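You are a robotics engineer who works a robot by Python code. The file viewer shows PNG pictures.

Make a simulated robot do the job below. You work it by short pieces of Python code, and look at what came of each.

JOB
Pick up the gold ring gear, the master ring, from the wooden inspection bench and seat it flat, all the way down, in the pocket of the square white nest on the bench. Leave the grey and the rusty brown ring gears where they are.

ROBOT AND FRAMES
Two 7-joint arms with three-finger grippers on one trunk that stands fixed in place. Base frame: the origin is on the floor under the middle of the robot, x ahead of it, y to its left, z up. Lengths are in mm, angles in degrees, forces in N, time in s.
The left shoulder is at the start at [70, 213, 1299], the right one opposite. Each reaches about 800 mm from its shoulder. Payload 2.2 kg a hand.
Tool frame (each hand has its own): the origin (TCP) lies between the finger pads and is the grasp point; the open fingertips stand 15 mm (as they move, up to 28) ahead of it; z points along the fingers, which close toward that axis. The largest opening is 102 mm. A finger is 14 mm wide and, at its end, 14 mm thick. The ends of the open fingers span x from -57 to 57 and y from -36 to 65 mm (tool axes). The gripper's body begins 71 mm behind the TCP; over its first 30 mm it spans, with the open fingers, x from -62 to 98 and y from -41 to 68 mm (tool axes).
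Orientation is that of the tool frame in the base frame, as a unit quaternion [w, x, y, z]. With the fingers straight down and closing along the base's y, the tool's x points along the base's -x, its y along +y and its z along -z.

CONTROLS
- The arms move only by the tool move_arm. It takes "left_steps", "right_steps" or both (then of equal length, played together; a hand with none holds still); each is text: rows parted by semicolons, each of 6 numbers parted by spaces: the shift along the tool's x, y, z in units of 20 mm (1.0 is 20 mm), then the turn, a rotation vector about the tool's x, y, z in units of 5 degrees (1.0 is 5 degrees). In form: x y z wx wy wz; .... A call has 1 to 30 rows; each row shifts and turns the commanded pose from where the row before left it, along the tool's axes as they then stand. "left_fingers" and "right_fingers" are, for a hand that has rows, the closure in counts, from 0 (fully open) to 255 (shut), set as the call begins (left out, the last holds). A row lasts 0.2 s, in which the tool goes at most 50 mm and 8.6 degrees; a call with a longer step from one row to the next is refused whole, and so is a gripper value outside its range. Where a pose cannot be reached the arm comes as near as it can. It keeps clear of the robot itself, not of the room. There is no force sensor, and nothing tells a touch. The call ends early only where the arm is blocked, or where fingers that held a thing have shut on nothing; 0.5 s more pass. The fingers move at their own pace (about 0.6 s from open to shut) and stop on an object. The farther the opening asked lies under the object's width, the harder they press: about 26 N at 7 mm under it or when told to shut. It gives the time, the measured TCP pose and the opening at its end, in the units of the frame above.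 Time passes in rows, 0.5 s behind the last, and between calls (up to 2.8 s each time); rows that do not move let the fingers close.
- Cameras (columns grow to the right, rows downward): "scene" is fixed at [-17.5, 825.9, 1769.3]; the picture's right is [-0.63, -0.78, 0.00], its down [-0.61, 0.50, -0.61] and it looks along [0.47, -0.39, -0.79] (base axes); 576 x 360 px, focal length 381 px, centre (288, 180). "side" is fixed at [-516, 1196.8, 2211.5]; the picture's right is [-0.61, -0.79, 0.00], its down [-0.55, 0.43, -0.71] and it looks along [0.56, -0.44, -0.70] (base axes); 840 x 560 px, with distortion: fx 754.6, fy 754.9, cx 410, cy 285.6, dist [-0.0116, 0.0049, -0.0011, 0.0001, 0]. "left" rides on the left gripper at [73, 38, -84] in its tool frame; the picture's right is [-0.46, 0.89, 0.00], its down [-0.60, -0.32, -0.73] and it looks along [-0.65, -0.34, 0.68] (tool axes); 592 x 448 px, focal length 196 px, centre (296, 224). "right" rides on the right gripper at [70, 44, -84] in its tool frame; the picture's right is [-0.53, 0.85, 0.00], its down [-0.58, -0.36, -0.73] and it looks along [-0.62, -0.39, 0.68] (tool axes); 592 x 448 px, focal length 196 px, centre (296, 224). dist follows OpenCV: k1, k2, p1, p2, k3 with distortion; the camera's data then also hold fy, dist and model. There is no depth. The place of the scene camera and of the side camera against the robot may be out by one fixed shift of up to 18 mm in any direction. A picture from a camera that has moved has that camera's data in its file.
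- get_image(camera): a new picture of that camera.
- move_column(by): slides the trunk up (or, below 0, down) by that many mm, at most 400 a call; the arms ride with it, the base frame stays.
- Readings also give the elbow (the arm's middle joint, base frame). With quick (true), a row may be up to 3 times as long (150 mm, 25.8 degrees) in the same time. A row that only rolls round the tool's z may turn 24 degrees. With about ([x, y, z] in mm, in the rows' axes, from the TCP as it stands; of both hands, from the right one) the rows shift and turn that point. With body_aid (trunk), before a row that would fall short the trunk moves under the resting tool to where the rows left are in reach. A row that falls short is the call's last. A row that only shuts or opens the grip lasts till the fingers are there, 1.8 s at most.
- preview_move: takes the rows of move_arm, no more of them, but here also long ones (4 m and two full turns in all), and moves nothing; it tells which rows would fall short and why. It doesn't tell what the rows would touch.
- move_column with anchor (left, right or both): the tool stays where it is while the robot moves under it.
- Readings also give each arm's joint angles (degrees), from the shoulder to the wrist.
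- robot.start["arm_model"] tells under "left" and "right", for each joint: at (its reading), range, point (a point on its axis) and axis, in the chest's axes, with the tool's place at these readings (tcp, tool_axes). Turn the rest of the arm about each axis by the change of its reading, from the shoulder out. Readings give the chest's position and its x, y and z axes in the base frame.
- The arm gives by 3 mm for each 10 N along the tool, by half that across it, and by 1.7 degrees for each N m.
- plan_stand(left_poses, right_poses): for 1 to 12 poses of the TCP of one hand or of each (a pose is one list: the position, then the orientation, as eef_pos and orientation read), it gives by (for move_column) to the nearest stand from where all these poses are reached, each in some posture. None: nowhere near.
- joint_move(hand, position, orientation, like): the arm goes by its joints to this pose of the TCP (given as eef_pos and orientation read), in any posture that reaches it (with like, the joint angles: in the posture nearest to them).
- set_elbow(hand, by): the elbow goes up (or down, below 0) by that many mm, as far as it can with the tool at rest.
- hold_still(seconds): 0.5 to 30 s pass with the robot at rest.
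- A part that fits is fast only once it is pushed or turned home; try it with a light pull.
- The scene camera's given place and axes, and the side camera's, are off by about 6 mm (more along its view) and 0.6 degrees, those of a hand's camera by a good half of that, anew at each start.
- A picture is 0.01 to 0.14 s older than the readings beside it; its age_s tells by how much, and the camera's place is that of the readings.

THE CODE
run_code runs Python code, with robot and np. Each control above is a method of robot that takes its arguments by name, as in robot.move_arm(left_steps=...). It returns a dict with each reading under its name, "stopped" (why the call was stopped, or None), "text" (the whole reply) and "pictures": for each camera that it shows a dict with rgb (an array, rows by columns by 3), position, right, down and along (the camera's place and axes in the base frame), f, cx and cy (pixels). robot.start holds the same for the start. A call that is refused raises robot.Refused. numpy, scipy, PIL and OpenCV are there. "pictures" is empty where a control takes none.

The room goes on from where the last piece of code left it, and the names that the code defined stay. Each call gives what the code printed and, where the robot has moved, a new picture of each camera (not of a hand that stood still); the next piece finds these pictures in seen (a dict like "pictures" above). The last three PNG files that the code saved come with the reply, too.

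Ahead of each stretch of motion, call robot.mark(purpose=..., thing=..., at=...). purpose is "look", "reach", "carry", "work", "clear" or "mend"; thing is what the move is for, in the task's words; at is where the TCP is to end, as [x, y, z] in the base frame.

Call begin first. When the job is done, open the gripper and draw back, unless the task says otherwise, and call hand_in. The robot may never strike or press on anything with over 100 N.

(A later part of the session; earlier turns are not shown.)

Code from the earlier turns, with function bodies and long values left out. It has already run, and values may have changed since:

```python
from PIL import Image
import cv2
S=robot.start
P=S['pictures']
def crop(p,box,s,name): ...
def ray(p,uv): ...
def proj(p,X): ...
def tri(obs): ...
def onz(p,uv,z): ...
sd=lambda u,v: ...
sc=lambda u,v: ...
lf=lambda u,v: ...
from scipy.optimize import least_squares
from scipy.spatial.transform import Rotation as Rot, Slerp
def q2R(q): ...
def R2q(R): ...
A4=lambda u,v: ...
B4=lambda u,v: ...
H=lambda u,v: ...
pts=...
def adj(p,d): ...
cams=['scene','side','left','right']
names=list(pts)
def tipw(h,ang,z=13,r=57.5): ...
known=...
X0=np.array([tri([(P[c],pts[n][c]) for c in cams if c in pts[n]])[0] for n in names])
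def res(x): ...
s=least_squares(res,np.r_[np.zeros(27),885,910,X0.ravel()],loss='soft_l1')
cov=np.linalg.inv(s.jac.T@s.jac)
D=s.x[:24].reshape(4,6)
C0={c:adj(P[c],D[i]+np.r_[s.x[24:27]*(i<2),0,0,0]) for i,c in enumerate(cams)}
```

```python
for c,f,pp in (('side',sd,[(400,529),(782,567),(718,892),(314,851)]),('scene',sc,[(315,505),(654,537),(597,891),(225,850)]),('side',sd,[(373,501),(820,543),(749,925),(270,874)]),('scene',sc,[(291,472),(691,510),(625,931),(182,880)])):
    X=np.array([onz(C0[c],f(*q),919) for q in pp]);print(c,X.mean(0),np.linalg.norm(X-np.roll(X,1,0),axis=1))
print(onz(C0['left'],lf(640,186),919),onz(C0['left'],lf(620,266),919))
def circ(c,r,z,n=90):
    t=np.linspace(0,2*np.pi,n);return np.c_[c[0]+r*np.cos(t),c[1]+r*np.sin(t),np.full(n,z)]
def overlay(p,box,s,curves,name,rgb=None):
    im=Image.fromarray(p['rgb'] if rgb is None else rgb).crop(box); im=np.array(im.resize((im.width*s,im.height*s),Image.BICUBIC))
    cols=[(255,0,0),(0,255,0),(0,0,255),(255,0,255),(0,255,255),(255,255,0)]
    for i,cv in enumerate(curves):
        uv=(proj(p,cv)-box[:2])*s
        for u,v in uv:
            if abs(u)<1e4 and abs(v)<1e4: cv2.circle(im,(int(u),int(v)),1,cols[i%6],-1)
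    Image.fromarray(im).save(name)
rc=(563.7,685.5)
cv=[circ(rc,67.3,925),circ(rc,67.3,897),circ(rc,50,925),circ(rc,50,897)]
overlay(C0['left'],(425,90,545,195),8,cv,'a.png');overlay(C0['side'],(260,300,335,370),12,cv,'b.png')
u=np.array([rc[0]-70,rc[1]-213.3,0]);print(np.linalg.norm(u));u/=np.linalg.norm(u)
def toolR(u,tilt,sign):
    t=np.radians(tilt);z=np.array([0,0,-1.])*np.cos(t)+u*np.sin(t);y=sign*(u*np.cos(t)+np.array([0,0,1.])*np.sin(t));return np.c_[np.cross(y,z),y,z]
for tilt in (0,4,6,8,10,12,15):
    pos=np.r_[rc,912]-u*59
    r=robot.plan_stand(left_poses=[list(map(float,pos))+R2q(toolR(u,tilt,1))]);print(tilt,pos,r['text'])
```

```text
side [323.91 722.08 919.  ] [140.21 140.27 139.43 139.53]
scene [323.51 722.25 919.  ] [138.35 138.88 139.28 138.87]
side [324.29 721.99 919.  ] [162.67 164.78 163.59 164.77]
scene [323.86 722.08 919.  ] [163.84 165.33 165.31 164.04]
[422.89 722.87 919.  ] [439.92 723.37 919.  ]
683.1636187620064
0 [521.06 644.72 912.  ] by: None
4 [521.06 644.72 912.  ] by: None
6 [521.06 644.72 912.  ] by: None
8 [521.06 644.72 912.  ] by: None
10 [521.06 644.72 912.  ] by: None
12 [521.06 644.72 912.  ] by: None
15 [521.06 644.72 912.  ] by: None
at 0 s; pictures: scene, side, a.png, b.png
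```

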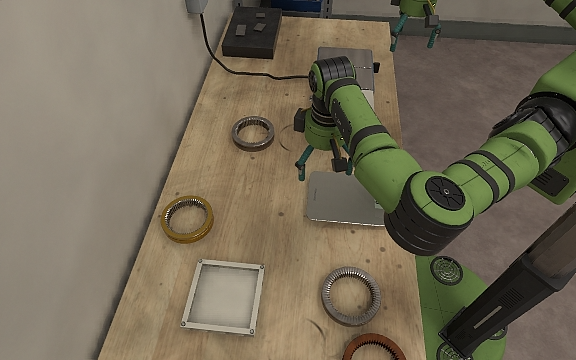

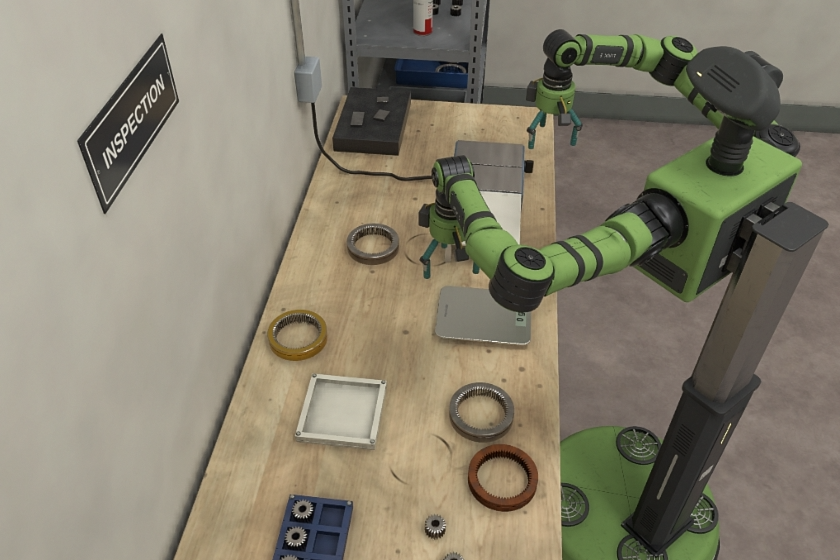

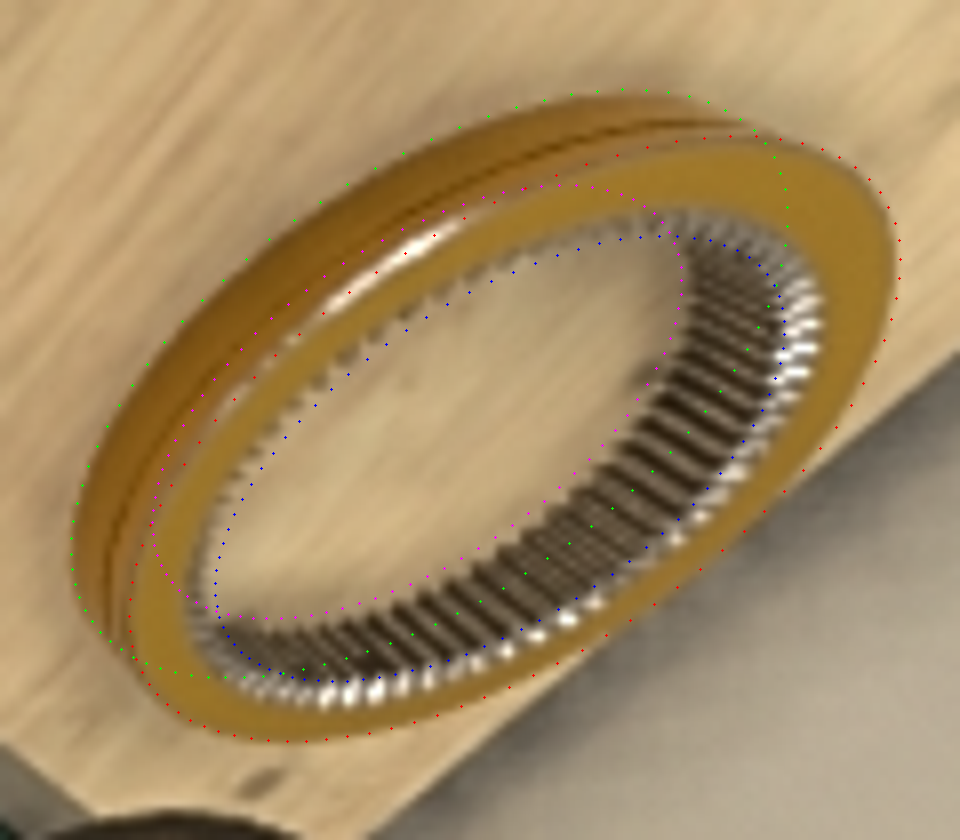

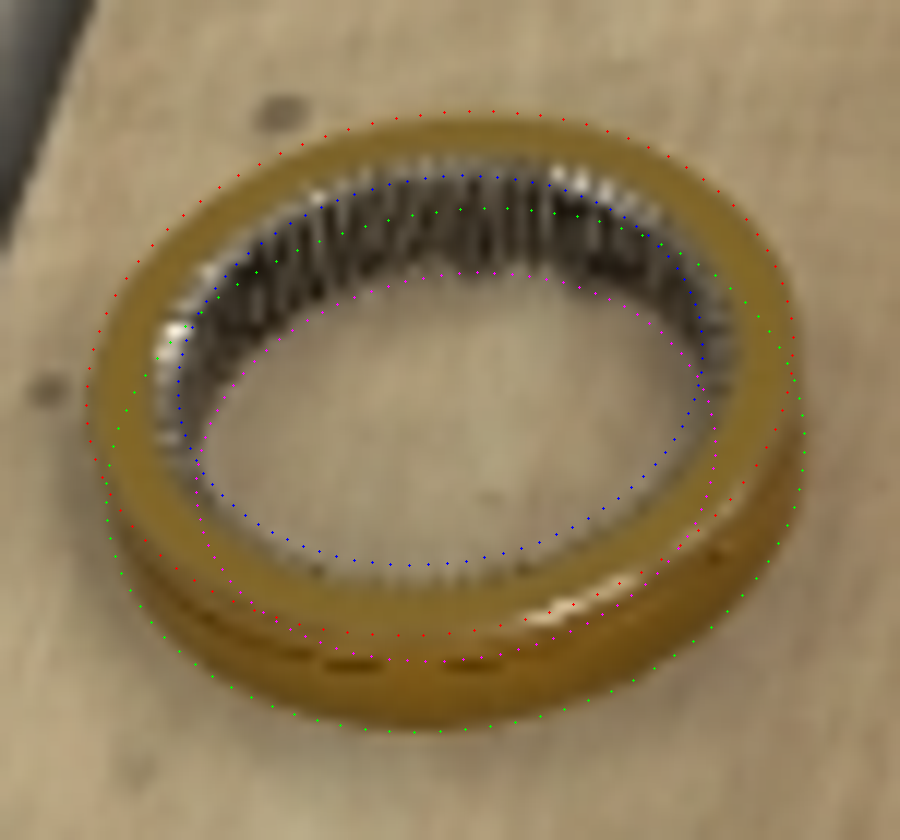

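```python
AM=S['arm_model']['left']
def fk(q,chest=(0,0,1299.4),allp=False):
    T=np.eye(4);ps=[]
    for i in range(7):
        a=np.array(AM['axis'][i]);a/=np.linalg.norm(a);p=np.array(AM['point'][i])
        ps.append(T[:3,:3]@p+T[:3,3]+chest)
        R=Rot.from_rotvec(a*np.radians(q[i]-AM['at'][i])).as_matrix();M=np.eye(4);M[:3,:3]=R;M[:3,3]=p-R@p;T=T@M
    pos=T[:3,:3]@np.array(AM['tcp'])+T[:3,3]+chest;R=T[:3,:3]@np.array(AM['tool_axes']).T
    return (pos,R,ps) if allp else (pos,R)
for e in (2,5,10,15,20,25,30,40,50):
    q=list(AM['at']);q[3]=e;_,_,ps=fk(q,allp=True);print(e,np.linalg.norm(ps[5]-ps[1]))
for tilt in (16,18,20,22,25,30,35,40):
  for sg in (1,-1):
    pos=np.r_[rc,912]-u*59
    r=robot.plan_stand(left_poses=[list(map(float,pos))+R2q(toolR(u,tilt,sg))]);print(tilt,sg,pos,r['text'])
nc=np.array([324.2,722.2]);un=np.r_[nc-[70,213.3],0];print(np.linalg.norm(un));un/=np.linalg.norm(un)
for tilt in (0,10,20):
  for sg in (1,-1):
    pos=np.r_[nc,918]-un*59
    r=robot.plan_stand(left_poses=[list(map(float,pos))+R2q(toolR(un,tilt,sg))]);print(tilt,sg,pos,r['text'])
```

```text
2 580.8648306865211
5 581.9063380177477
10 582.7571140061729
15 582.5003262711743
20 581.1364659379293
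25 578.6681415571005
30 575.1000744006587
40 564.6941056816643
50 549.9981677438304
16 1 [521.06 644.72 912.  ] by: None
16 -1 [521.06 644.72 912.  ] by: None
18 1 [521.06 644.72 912.  ] by: None
18 -1 [521.06 644.72 912.  ] by: None
20 1 [521.06 644.72 912.  ] by: -200.0
20 -1 [521.06 644.72 912.  ] by: -200.0
22 1 [521.06 644.72 912.  ] by: -200.0
22 -1 [521.06 644.72 912.  ] by: -200.0
25 1 [521.06 644.72 912.  ] by: -200.0
25 -1 [521.06 644.72 912.  ] by: -200.0
30 1 [521.06 644.72 912.  ] by: -200.0
30 -1 [521.06 644.72 912.  ] by: -200.0
35 1 [521.06 644.72 912.  ] by: -200.0
35 -1 [521.06 644.72 912.  ] by: -200.0
40 1 [521.06 644.72 912.  ] by: -200.0
40 -1 [521.06 644.72 912.  ] by: -200.0
568.8557374238218
0 1 [297.84 669.42 918.  ] by: -100.0
0 -1 [297.84 669.42 918.  ] by: -100.0
10 1 [297.84 669.42 918.  ] by: -100.0
10 -1 [297.84 669.42 918.  ] by: -100.0
20 1 [297.84 669.42 918.  ] by: -100.0
20 -1 [297.84 669.42 918.  ] by: -100.0
at 0 s; pictures: scene, side
```

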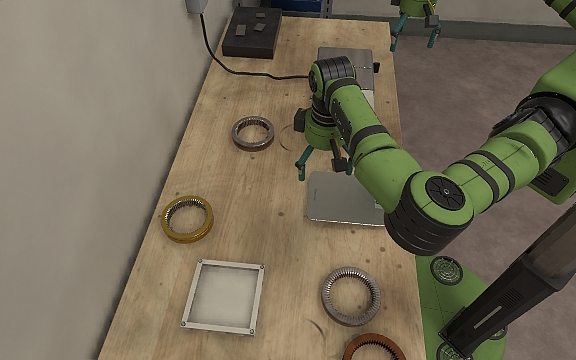

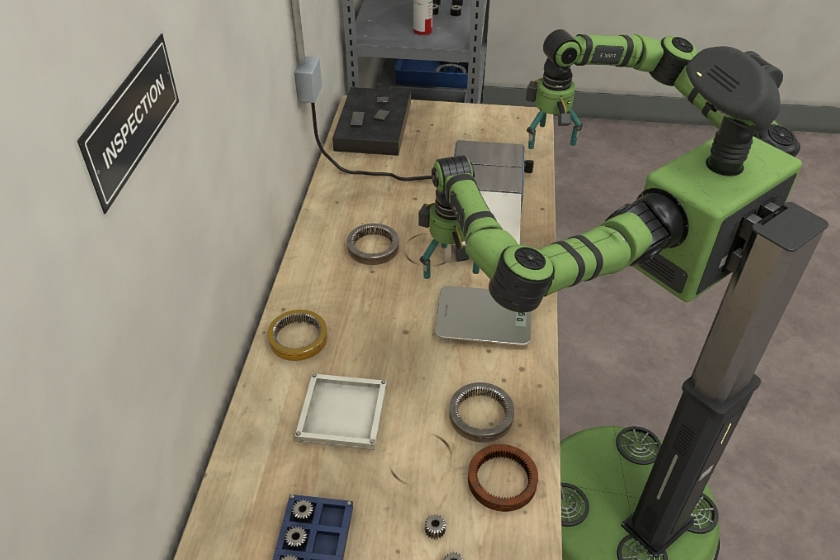

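```python
def rows_from(p0,R0,poses):
    out=[];p=np.array(p0,float);R=R0
    for p1,R1 in poses:
        d=R.T@(np.array(p1)-p)/20;w=np.degrees(Rot.from_matrix(R.T@R1).as_rotvec())/5
        out.append(' '.join('%.4f'%v for v in np.r_[d,w]));p=np.array(p1,float);R=R1
    return '; '.join(out)
Rdown=np.diag([-1.,1,-1])
def handR(az,tilt):
    # az: base azimuth from the outer finger (tool 330 deg) toward the ring centre; tilt: fingers lean that way
    uu=np.array([np.cos(np.radians(az)),np.sin(np.radians(az)),0])
    return Rot.from_rotvec(np.cross([0,0,-1.],uu)*np.radians(tilt)).as_matrix()@Rot.from_euler('z',az-30,degrees=True).as_matrix()@Rdown
az=np.degrees(np.arctan2(u[1],u[0]));print(az)
p0=np.array(S['left_eef_pos']);R0=q2R(S['left_orientation'])
for wd in (550,560,565,570,575,580):
    R=handR(az,18);pos=np.array([70,213.3,1299.4])+u*wd+R[:,2]*213.5
    r=robot.preview_move(left_steps=rows_from(p0,R0,[(pos,R)]));print(wd,pos,r['text'])
```

```text
43.724861918978405
550 [ 515.15  639.06 1096.35] every row is in reach
560 [ 522.37  645.97 1096.35] every row is in reach
565 [ 525.99  649.43 1096.35] every row is in reach
570 [ 529.6   652.88 1096.35] every row is in reach
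575 [ 533.21  656.34 1096.35] every row is in reach
580 [ 536.83  659.8  1096.35] every row is in reach
at 0 s; pictures: scene, side
```

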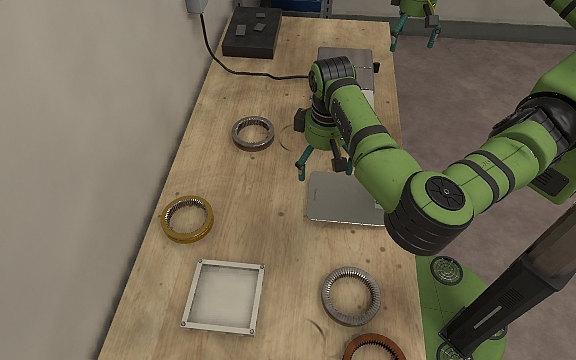

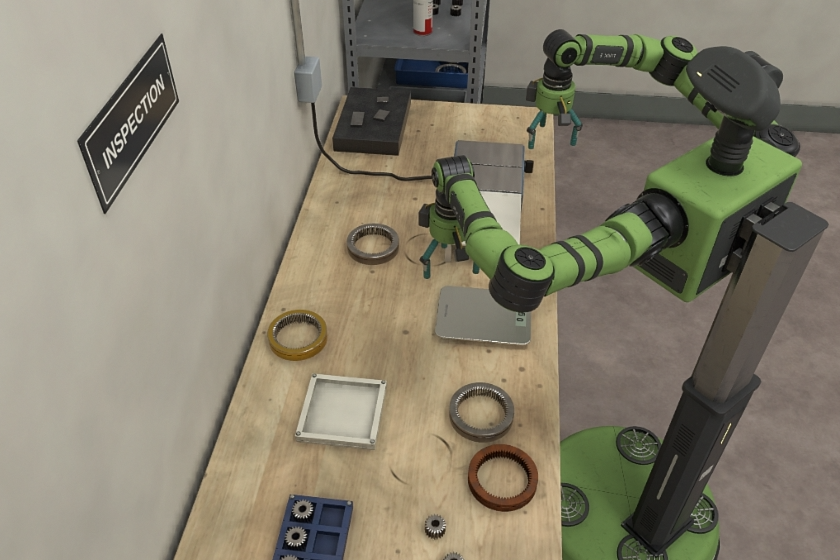

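```python
def ease(n):
    t=np.arange(1,n+1)/n;return 0.5-0.5*np.cos(np.pi*t)
def line(p0,R0,p1,R1,n):
    sl=Slerp([0,1],Rot.from_matrix([R0,R1]))
    return [(np.array(p0)+(np.array(p1)-p0)*s,sl(min(s,1)).as_matrix()) for s in ease(n)]
views=[dict(p=P['left'],pos=np.array(S['left_eef_pos']),R=q2R(S['left_orientation']),w=S['left_width'])]
def snap(r):
    g=robot.get_image(camera='left');p=g['pictures']['left']
    views.append(dict(p=p,pos=np.array(r['left_eef_pos']),R=q2R(r['left_orientation']),w=r['left_width']));return p
Rpre=handR(az,17);ppre=np.r_[rc,953]-u*42-Rpre[:,2]*25.5
robot.mark(purpose='reach',thing='gold ring gear',at=[float(v) for v in ppre])
r=robot.move_column(by=-145);print(r['text']);snap(r)
cp=np.array(r['left_eef_pos']);cR=q2R(r['left_orientation'])
st=rows_from(cp,cR,line(cp,cR,ppre,Rpre,11))
pv=robot.preview_move(left_steps=st);print(pv['text'])
if 'every row' in pv['text']:
    r=robot.move_arm(left_steps=st,left_fingers=103);print(r['text']);print(ppre,R2q(Rpre));cp,cR=ppre,Rpre;snap(r)
crop(views[1]['p'],(0,0,592,448),2,'a.png');crop(views[-1]['p'],(0,0,592,448),2,'b.png')
```

```text
clock: 2.3
left_eef_pos: [338.4, 428.2, 1020.3]
left_orientation: [0.0, 0.0, 1.0, 0.0]
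left_width: 100.0
left_joint angles: [24.9, 102.6, -17.2, 116.9, 103.9, -92.2, 22.6]
left_elbow: [72.8, 508.4, 1214.3]
right_eef_pos: [476.6, 10.0, 1083.5]
right_orientation: [0.0, 0.0, 1.0, -0.001]
right_width: 99.5
right_joint angles: [105.0, 10.1, -83.5, 78.8, -77.1, 101.6, -109.1]
right_elbow: [362.1, -236.0, 1231.5]
trunk travel left (down, up): [-691.0, 249.0]
chest position: [-0.4, 1.3, 1153.4]
chest axes: [[1.0, 0.0, -0.0002], [0.0, 1.0, -0.0002], [0.0002, 0.0002, 1.0]]
every row is in reach
clock: 5.0
left_eef_pos: [526.9, 651.0, 977.2]
left_orientation: [0.118, -0.119, 0.982, 0.087]
left_width: 59.1
left_joint angles: [74.5, 53.8, -30.7, 33.6, 41.1, -88.9, -18.2]
left_elbow: [259.5, 449.2, 1125.3]
right_eef_pos: [477.0, 9.3, 1081.5]
right_orientation: [0.0, 0.0, 1.0, -0.001]
right_width: 99.5
right_joint angles: [104.8, 10.1, -83.6, 78.9, -77.2, 101.4, -109.1]
right_elbow: [362.1, -236.0, 1231.5]
left joints allow a turn about the tool's z of: [150.0, -200.0]
trunk travel left (down, up): [-691.0, 249.0]
chest position: [-0.1, 0.5, 1154.5]
chest axes: [[1.0, 0.0, 0.0001], [0.0, 1.0, -0.0001], [-0.0001, 0.0001, 1.0]]
[527.96 651.32 977.39] [0.11825908525882585, -0.11817340963964851, 0.9819304574335483, 0.08867023611239579]
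at 5 s; pictures: scene, right, left, side, a.png, b.png
```

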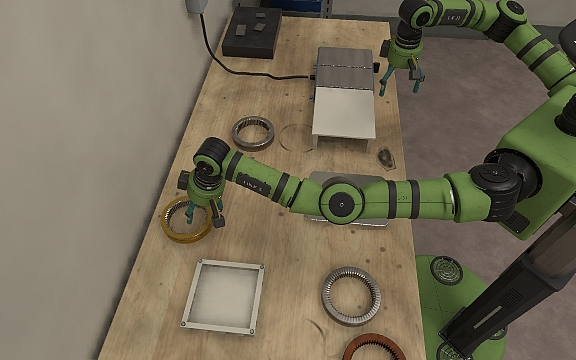

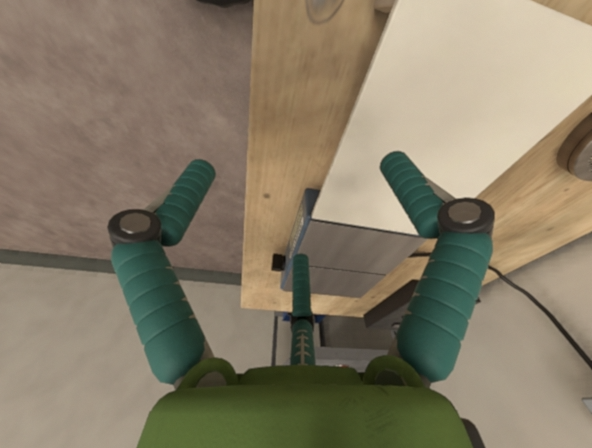

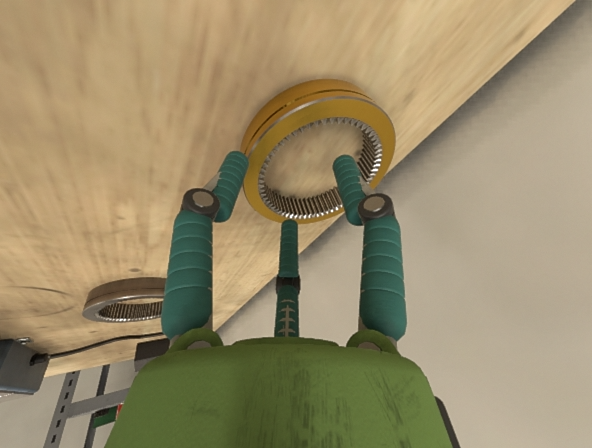

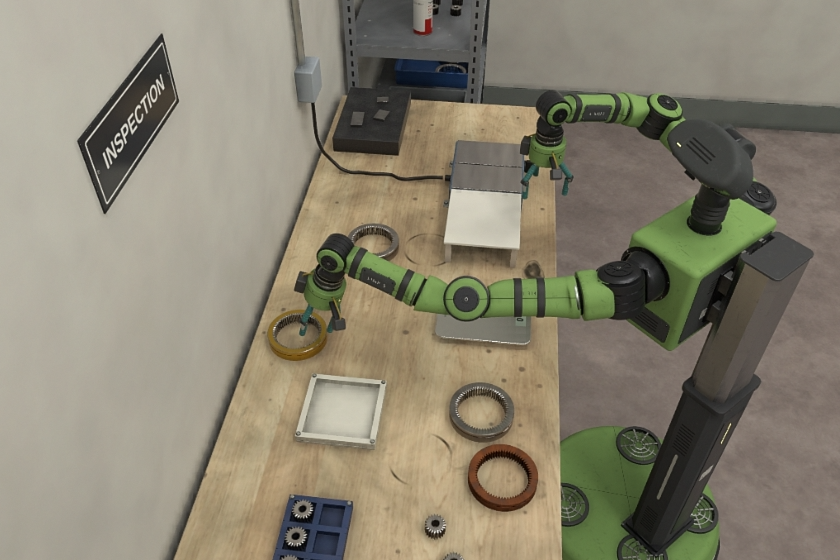

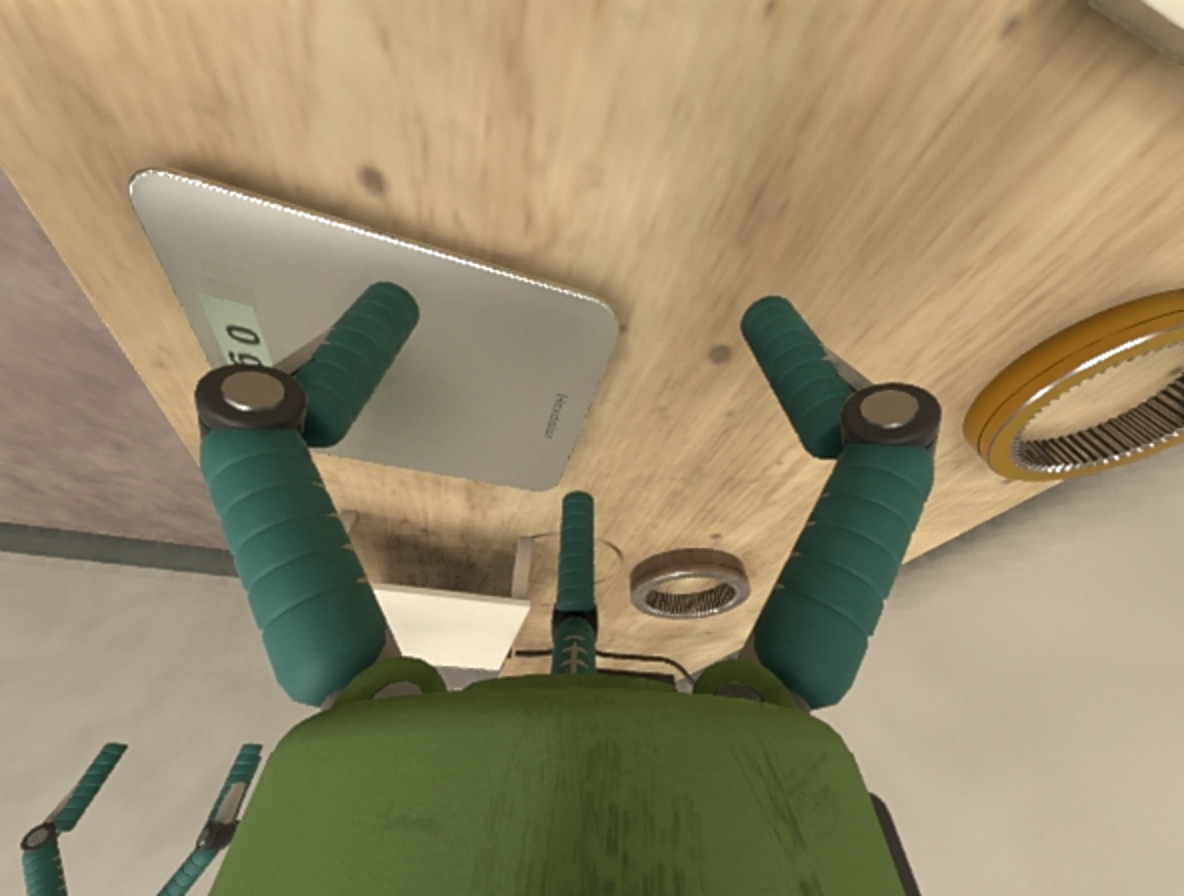

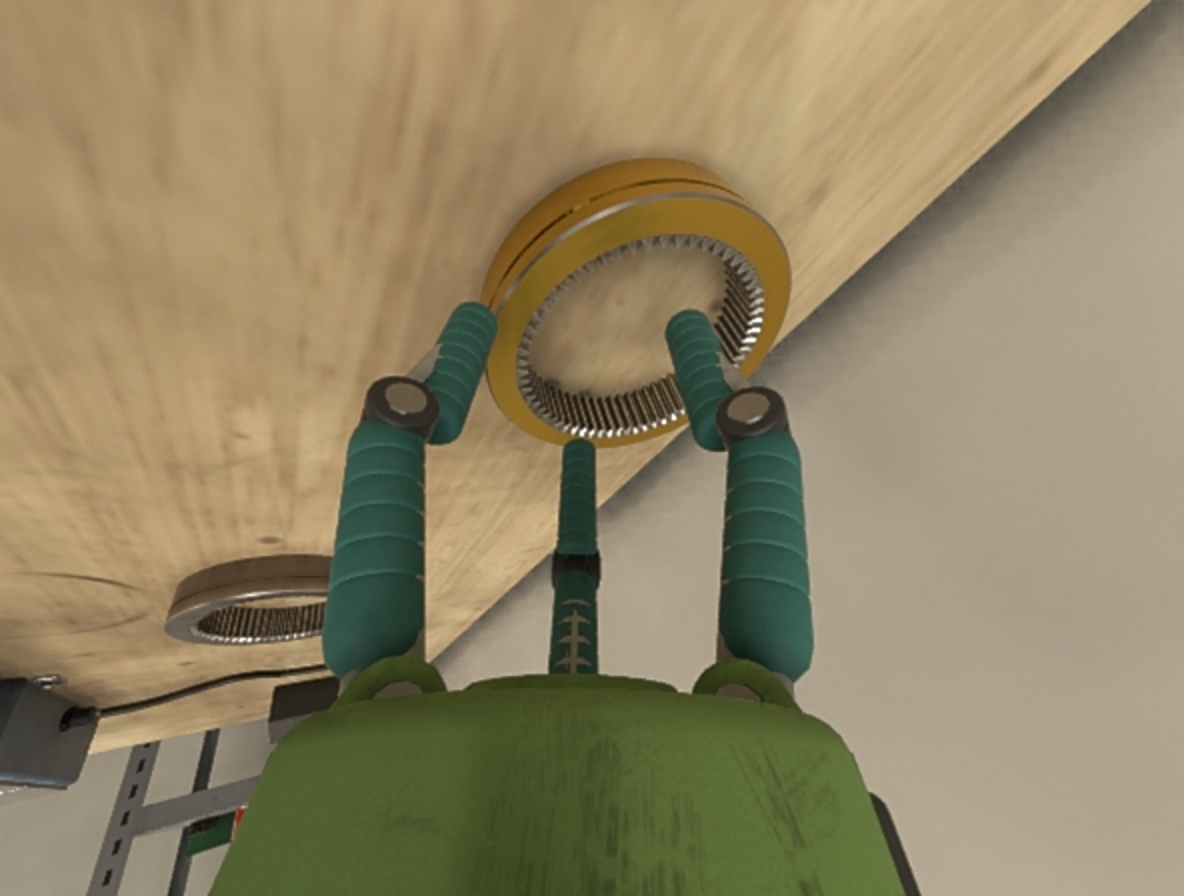

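```python
V2fixed={c:seen[c] for c in('scene','side','right')}
for v in views:
    p=v['p'];print(v['R'].T@(p['position']-v['pos']),np.round(v['R'].T@p['along'],4).tolist(),np.round(v['R'].T@p['right'],4).tolist())
# mount (tool frame) from the first view; tool pose of each view from its camera data (finer than the rounded quaternion)
p=views[0]['p'];Rm=Rdown.T@np.c_[p['right'],p['down'],p['along']];tm=Rdown.T@(p['position']-views[0]['pos'])
def toolpose(p):
    Rc=np.c_[p['right'],p['down'],p['along']];R=Rot.from_matrix(Rc@Rm.T).as_matrix();return p['position']-R@tm,R
def hcam(p,d):
    pos,R=toolpose(p);return adj(p,np.r_[R@d[:3],R@d[3:]])
dl=np.r_[Rdown.T@D[2,:3],Rdown.T@D[2,3:]]
def fing(p,w,zt):
    pos,R=toolpose(p);return [pos+circ((w/2+7)*np.array([np.cos(np.radians(a)),np.sin(np.radians(a))]),7,zt,30)@R.T for a in(90,210,330)]
print(toolpose(views[2]['p']))
overlay(hcam(views[2]['p'],dl),(200,65,410,260),6,cv+fing(views[2]['p'],60,25.5),'a.png')
overlay(hcam(views[0]['p'],dl),(160,125,420,280),5,fing(views[0]['p'],101,15),'b.png')
overlay(dict(C0['side'],rgb=seen['side']['rgb']),(260,270,360,370),10,cv+fing(views[2]['p'],60,25.5),'c.png')
```

```text
[ 74.3  38.2 -84.5] [-0.6476, -0.34, 0.6818] [-0.4648, 0.8854, 0.0001]
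[ 73.5  39.1 -83.6] [-0.6465, -0.3392, 0.6834] [-0.4646, 0.8855, 0.0001]
[ 74.27  38.74 -85.07] [-0.6469, -0.3395, 0.6829] [-0.465, 0.8853, -0.0004]
(array([526.59, 651.48, 977.71]), array([[-0.94, -0.25,  0.21],
       [-0.21,  0.96,  0.2 ],
       [-0.25,  0.14, -0.96]]))
at 5 s; pictures: a.png, b.png, c.png
```

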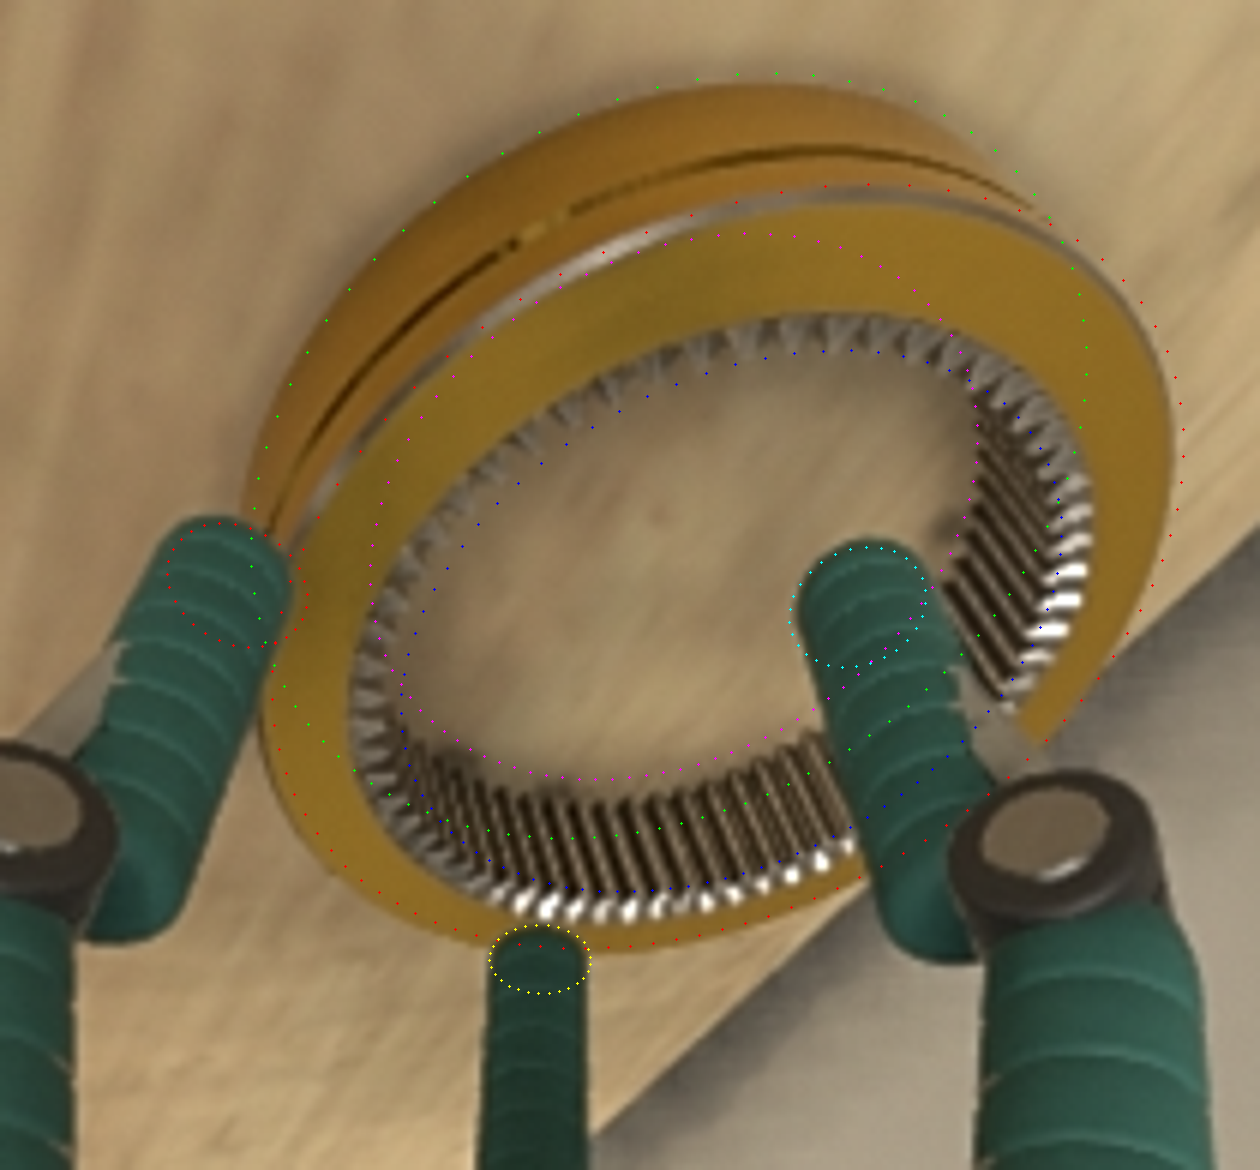

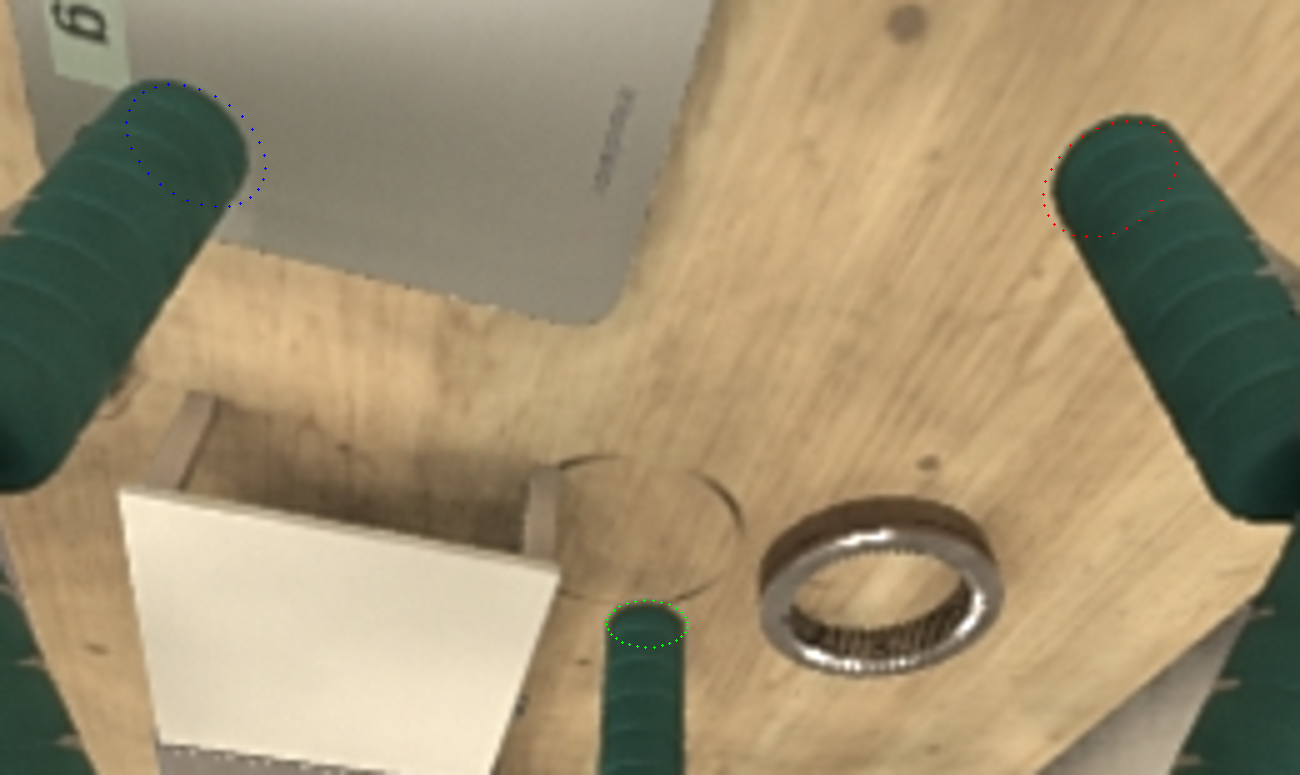

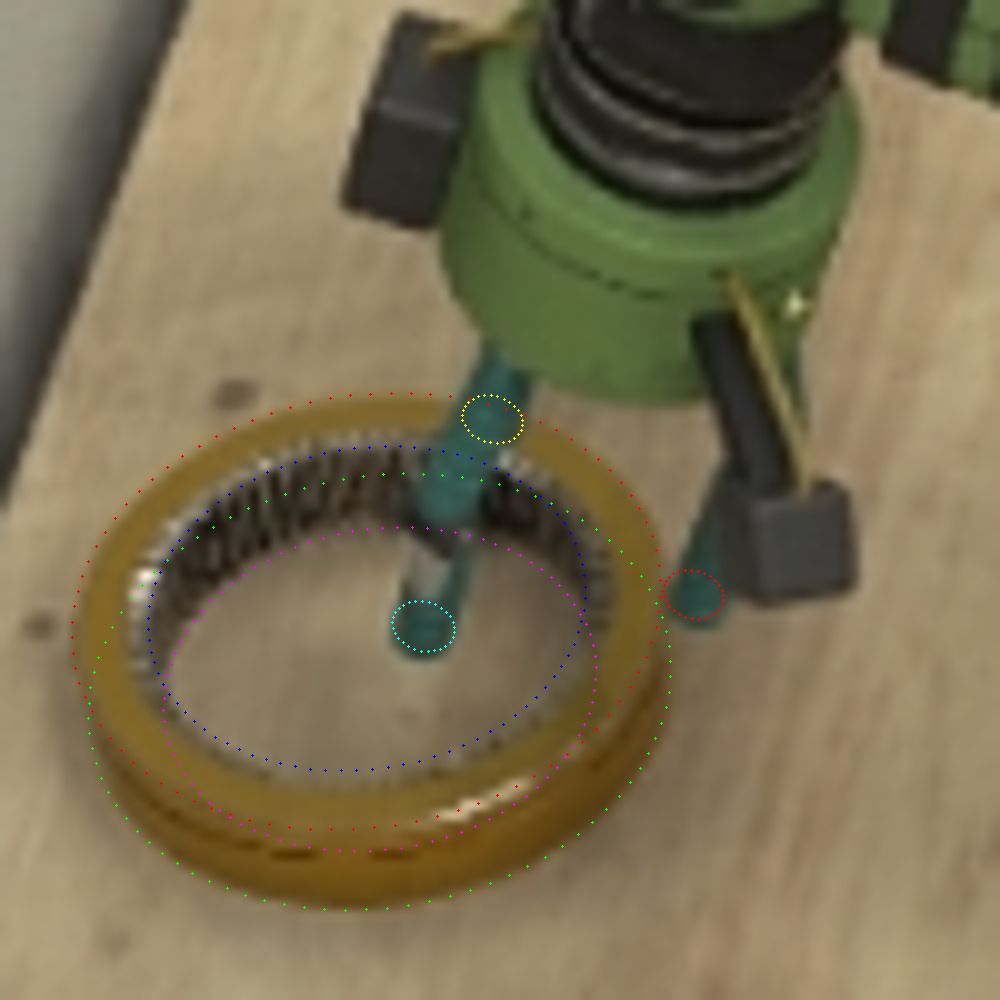

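```python
from scipy.ndimage import map_coordinates, gaussian_filter1d
def chan(rgb,kind):
    f=rgb.astype(float);s=f.sum(2)+20
    if kind=='gold': return (0.5*(f[...,0]+f[...,1])-f[...,2])/s*300
    if kind=='teal': return -f[...,0]
    if kind=='lum': return f.mean(2)
    if kind=='blue': return f[...,2]
def find_edges(p,curve,kind,sign,w=3,minstr=4):
    # sign: + if the channel rises toward the normal (left of the direction of travel in the picture); 0 any
    im=chan(p['rgb'],kind);uv=proj(p,curve);t=np.gradient(uv,axis=0);t/=np.linalg.norm(t,axis=1)[:,None];n=np.c_[t[:,1],-t[:,0]]
    ss=np.arange(-w-1,w+1.01,.1);out=[];f=p['rgb'].astype(float);teal=(f[...,1]>f[...,0]+6).astype(float)
    for i in range(len(uv)):
        q=uv[i]+ss[:,None]*n[i]-.5
        if q.min()<0 or q[:,0].max()>im.shape[1]-1 or q[:,1].max()>im.shape[0]-1: continue
        if kind!='teal' and map_coordinates(teal,[q[:,1],q[:,0]],order=0).any(): continue
        v=np.mean([map_coordinates(im,[q[:,1]+k*t[i,1],q[:,0]+k*t[i,0]],order=1) for k in(-1,0,1)],0)
        g=gaussian_filter1d(v,5,order=1)*10;g=np.abs(g) if sign==0 else g*sign
        j=10+np.argmax(g[10:-10])
        if g[j]>minstr and 10<j<len(g)-11: out.append(uv[i]+ss[j]*n[i])
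    return np.array(out).reshape(-1,2)
def rays(p,uv):
    uv=np.atleast_2d(uv)
    if 'dist' in p: return np.array([ray(p,q)[1] for q in uv])
    d=p['along']+np.outer((uv[:,0]-p['cx'])/p['f'],p['right'])+np.outer((uv[:,1]-p['cy'])/p['f'],p['down']);return d/np.linalg.norm(d,axis=1)[:,None]
def circ_res(p,uv,c,r,nrm=np.array([0,0,1.])):
    d=rays(p,uv);o=p['position'];X=o+d*(((c-o)@nrm)/(d@nrm))[:,None];e=X-c;e/=np.linalg.norm(e,axis=1)[:,None]
    Y=c+r*e;a=proj(p,Y);b=proj(p,Y+np.cross(nrm,e)*.1);t=b-a;t/=np.linalg.norm(t,axis=1)[:,None]
    return (uv-a)[:,0]*t[:,1]-(uv-a)[:,1]*t[:,0]
def show(p,box,s,sets,name):
    im=Image.fromarray(p['rgb']).crop(box); im=np.array(im.resize((im.width*s,im.height*s),Image.BICUBIC))
    cols=[(255,0,0),(0,255,0),(0,0,255),(255,0,255),(0,255,255),(255,255,0)]
    for i,uv in enumerate(sets):
        for a,b in (np.array(uv).reshape(-1,2)-box[:2])*s: cv2.circle(im,(int(a),int(b)),2,cols[i%6],-1)
    Image.fromarray(im).save(name)
def arc(c,r,z,a0,a1,n):
    t=np.radians(np.linspace(a0,a1,n));return np.c_[c[0]+r*np.cos(t),c[1]+r*np.sin(t),np.full(n,z)]
E={}
allv={'L0':hcam(views[0]['p'],dl),'L1':hcam(views[1]['p'],dl),'L2':hcam(views[2]['p'],dl),'side':C0['side'],'scene':C0['scene']}
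rc1=np.array([564,684.8])
for k,p in allv.items():
    a=np.degrees(np.arctan2(*(p['position'][:2]-rc1)[::-1]));w=3 if k in('L2','L1') else 1.5
    E[k]=dict(gi=find_edges(p,circ(rc1,55.3,925,60),'gold',-1,w),bot=find_edges(p,arc(rc1,66.7,897.5,a-55,a+55,20),'gold',1,w),top=find_edges(p,arc(rc1,66,925,a+90,a+270,30),'gold',1,w))
    print(k,{n:len(v) for n,v in E[k].items()})
FE=[]
for vi,w,zt in((0,101,15),(2,60,25.5)):
    p=allv['L%d'%vi];pos,R=toolpose(views[vi]['p'])
    for a in(90,210,330):
        c=(w/2+7)*np.array([np.cos(np.radians(a)),np.sin(np.radians(a)),0]);side=np.cross([0,0,1],c-tm);side/=np.linalg.norm(side)
        for sg in(1,-1):
            cu=pos+np.array([c+sg*7*side+[0,0,z] for z in np.linspace(zt-13,zt-4,5)])@R.T
            FE.append((vi,a,sg,find_edges(p,cu,'teal',0,4)))
show(views[2]['p'],(200,65,410,260),5,list(E['L2'].values())+[np.vstack([f[3] for f in FE if f[0]==2])],'a.png')
show(views[1]['p'],(340,120,592,320),5,list(E['L1'].values()),'b.png')
show(views[0]['p'],(160,90,545,280),3,list(E['L0'].values())+[np.vstack([f[3] for f in FE if f[0]==0])],'c.png')
```

```text
L0 {'gi': 60, 'bot': 20, 'top': 30}
L1 {'gi': 39, 'bot': 20, 'top': 16}
L2 {'gi': 54, 'bot': 17, 'top': 22}
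side {'gi': 60, 'bot': 20, 'top': 30}
scene {'gi': 60, 'bot': 20, 'top': 30}
at 5 s; pictures: a.png, b.png, c.png
```

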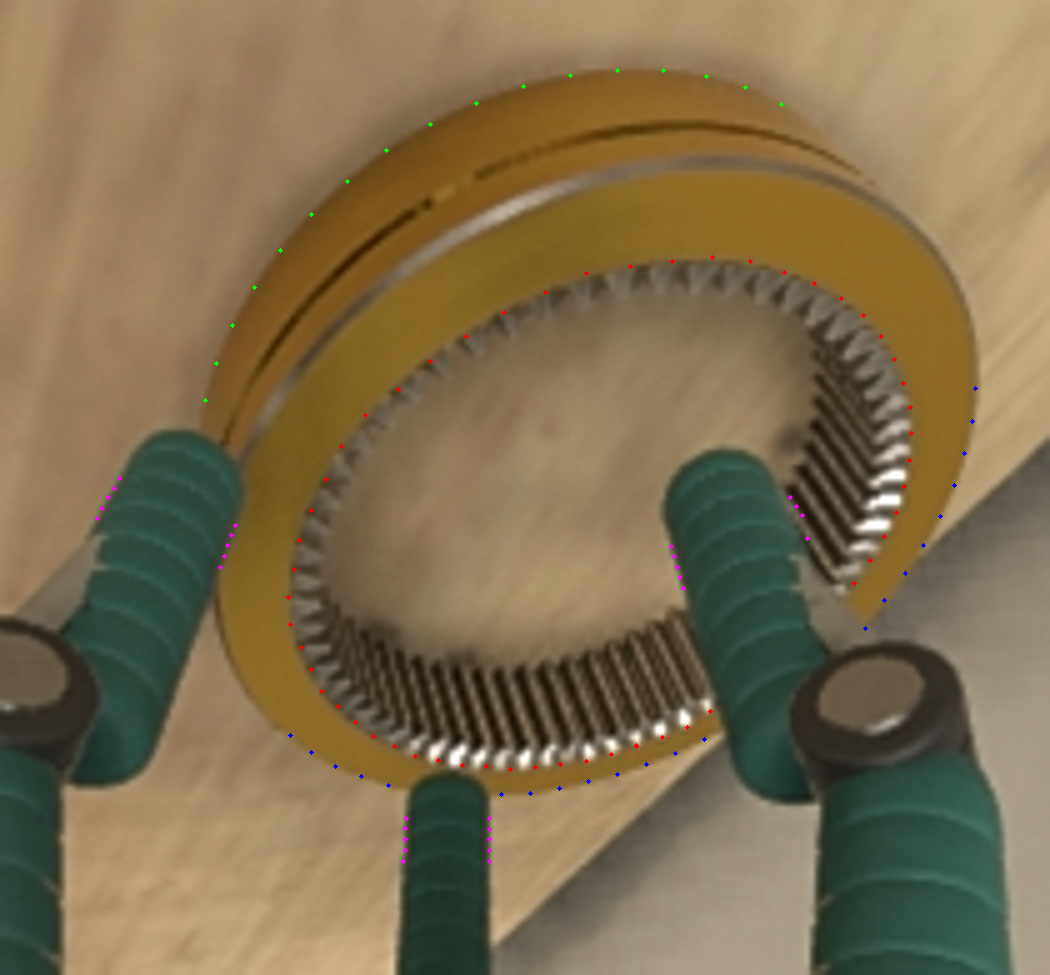

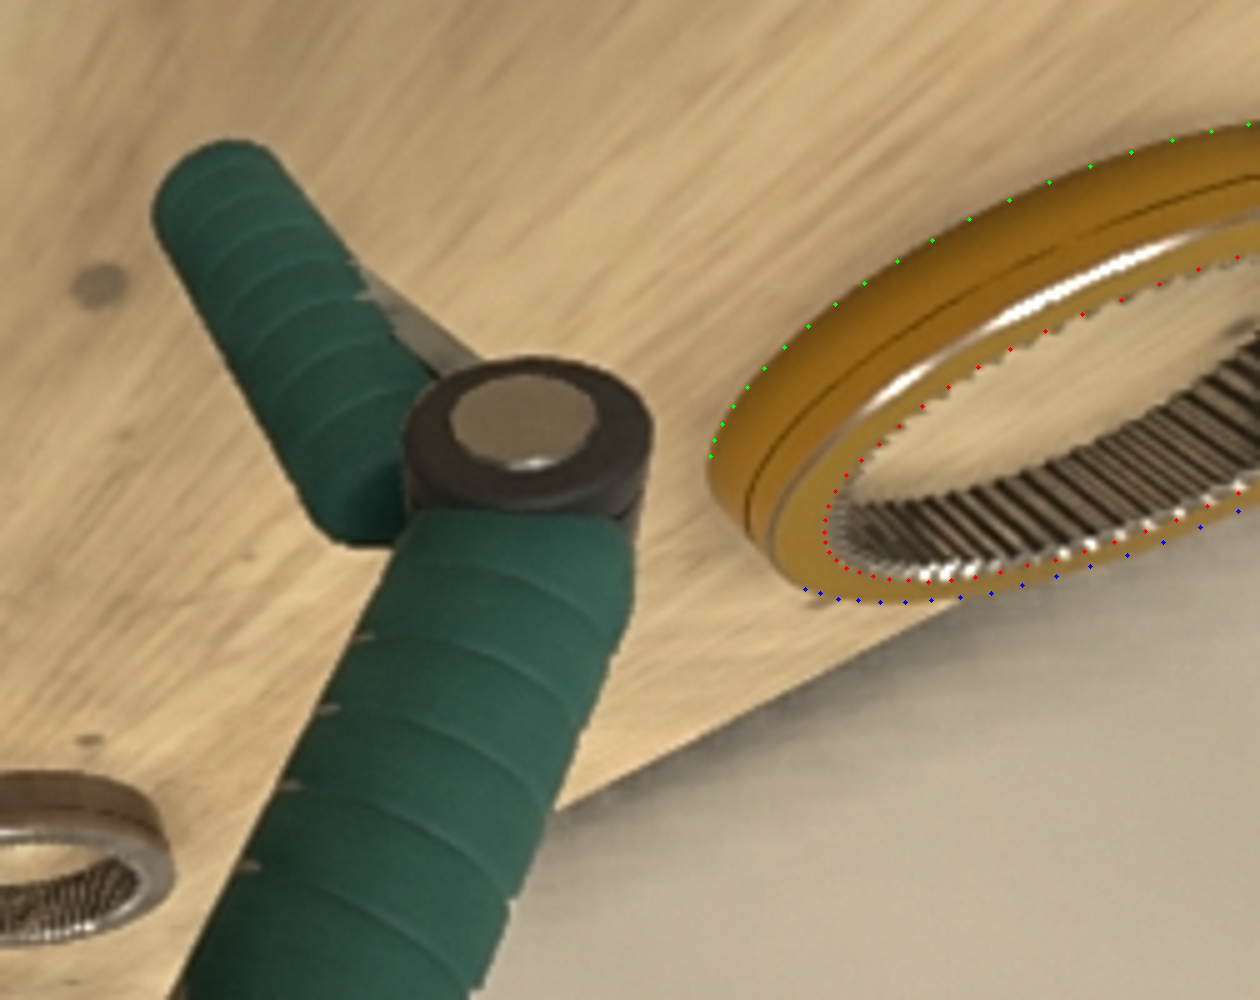

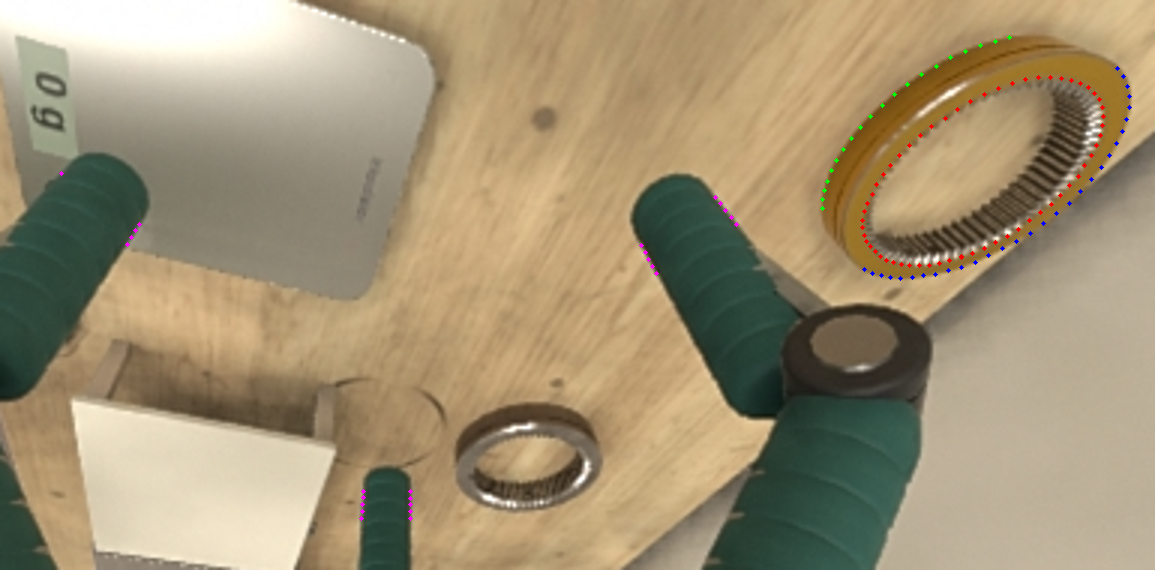

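```python
PT={n:{({'left':'L0','right':'R0'}.get(k,k)):v for k,v in d.items()} for n,d in pts.items()}
PT['k1'].update(L0=(160+906/5,125+22/5),L1=(340+98/5,120+285/5))
PT['k3'].update(L1=H(372,180));PT['k4'].update(L0=(160+928/5,125+463/5),L1=(340+89/5,120+741/5),L2=H(269,540))
PT['k11'].update(L1=H(770,6));PT['k6'].update(L0=(160+96/5,125+649/5))
raw={'scene':P['scene'],'side':P['side'],'R0':P['right'],'L0':views[0]['p'],'L1':views[1]['p'],'L2':views[2]['p']}
Xi=s.x[29:].copy()
def unpack(x):
    C={'scene':adj(raw['scene'],x[0:6]+np.r_[x[24:27],0,0,0]),'side':adj(raw['side'],x[6:12]+np.r_[x[24:27],0,0,0]),'R0':adj(raw['R0'],x[18:24])}
    for i in range(3): C['L%d'%i]=adj(hcam(raw['L%d'%i],x[12:18]),x[38+6*i:44+6*i])
    return C
def fres(d,dw,rf,FE):
    r=[]
    for vi,a,sg,uv in FE:
        if not len(uv): continue
        p=hcam(views[vi]['p'],d);pos,R=toolpose(views[vi]['p']);o=R.T@(p['position']-pos);dd=rays(p,uv)@R
        c=((views[vi]['w']+dw)/2+7)*np.array([np.cos(np.radians(a)),np.sin(np.radians(a)),0])
        n=np.cross([0,0,1],dd);n/=np.linalg.norm(n,axis=1)[:,None];r+=list((n@(o-c))*sg-rf)
    return np.array(r)
def res2(x,parts=False):
    C=unpack(x);zt,zs=x[27:29];cx,cy,ztop,rg,rb,rt,dw,rf,_=x[29:38];X=x[56:].reshape(-1,3);o={}
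    o['prior']=np.r_[x[:24]/np.array([4,4,4,.4,.4,.4]*2+[2,2,2,.22,.22,.22]*2),x[24:27]/9,x[38:56]/np.array([.5,.5,.5,.08,.08,.08]*3),(dw-1.5)/1.5,(rf-7)/.5,x[37]]
    r=[]
    for n,Xn in zip(names,X):
        for c in C:
            if c in PT[n]: r+=list((proj(C[c],Xn)[0]-PT[n][c])/.4)
        if PT[n]['t']: r.append((Xn[2]-(zt if PT[n]['t']==1 else zs))/.2)
    o['pts']=np.array(r)
    o['known']=np.concatenate([(proj(C[c],Xk)[0]-uv)/1. for c,Xk,uv in known])
    for k,e in E.items():
        o[k]=np.r_[circ_res(C[k],e['gi'],np.array([cx,cy,ztop]),rg),circ_res(C[k],e['top'],np.array([cx,cy,ztop]),rt),circ_res(C[k],e['bot'],np.array([cx,cy,zt+.7]),rb)]/.7
    o['fing']=fres(x[12:18],dw,rf,FE)/.8
    return o if parts else np.concatenate(list(o.values()))
x0=np.r_[s.x[:12],dl,s.x[18:29],564,685,925,55.3,66.7,66,1,7,0,np.zeros(18),Xi]
s2=least_squares(res2,x0,loss='soft_l1');x=s2.x
sg_=np.sqrt(np.diag(np.linalg.inv(s2.jac.T@s2.jac)))
print({k:round(float(np.sqrt((v**2).mean())),2) for k,v in res2(x,True).items()})
print('mount',x[12:18],sg_[12:18]);print('z',x[27:29],sg_[27:29]);print('ring',x[29:37],sg_[29:37]);print(x[38:56].reshape(3,6))
XX=dict(zip(names,x[56:].reshape(-1,3)));print([XX['s%d'%i] for i in(1,2,3,4)],np.mean([XX['s%d'%i] for i in(1,2,3,4)],0))
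C1=unpack(x);dl=x[12:18].copy();rc=x[29:31].copy();zb=x[27];ztop=x[31]
overlay(C1['L2'],(200,65,410,260),6,[circ(rc,67,ztop-1),circ(rc,67,zb),circ(rc,51,ztop),circ(rc,51,zb)]+fing(views[2]['p'],59.1+x[35],25.5),'a.png')
```

```text
{'prior': 0.76, 'pts': 0.45, 'known': 0.35, 'L0': 0.38, 'L1': 0.27, 'L2': 0.51, 'side': 0.25, 'scene': 0.44, 'fing': 0.31}
mount [-3.14  3.31  0.8   0.07 -0.24  0.05] [0.8  0.5  1.41 0.09 0.12 0.1 ]
z [899.01 921.48] [1.8  1.91]
ring [563.82 683.84 926.17  55.58  67.58  66.06   3.15   6.89] [1.28 0.67 1.77 0.19 0.34 0.25 1.04 0.13]
[[-0.01  0.31 -0.08 -0.02 -0.   -0.01]
 [ 0.08 -0.23  0.77 -0.02 -0.07 -0.01]
 [ 0.05  0.08 -0.56  0.02  0.04  0.01]]
[array([432.01, 721.89, 921.47]), array([324.94, 614.18, 921.48]), array([217.2 , 720.7 , 921.48]), array([325.21, 828.85, 921.48])] [324.84 721.41 921.48]
at 5 s; pictures: a.png
```

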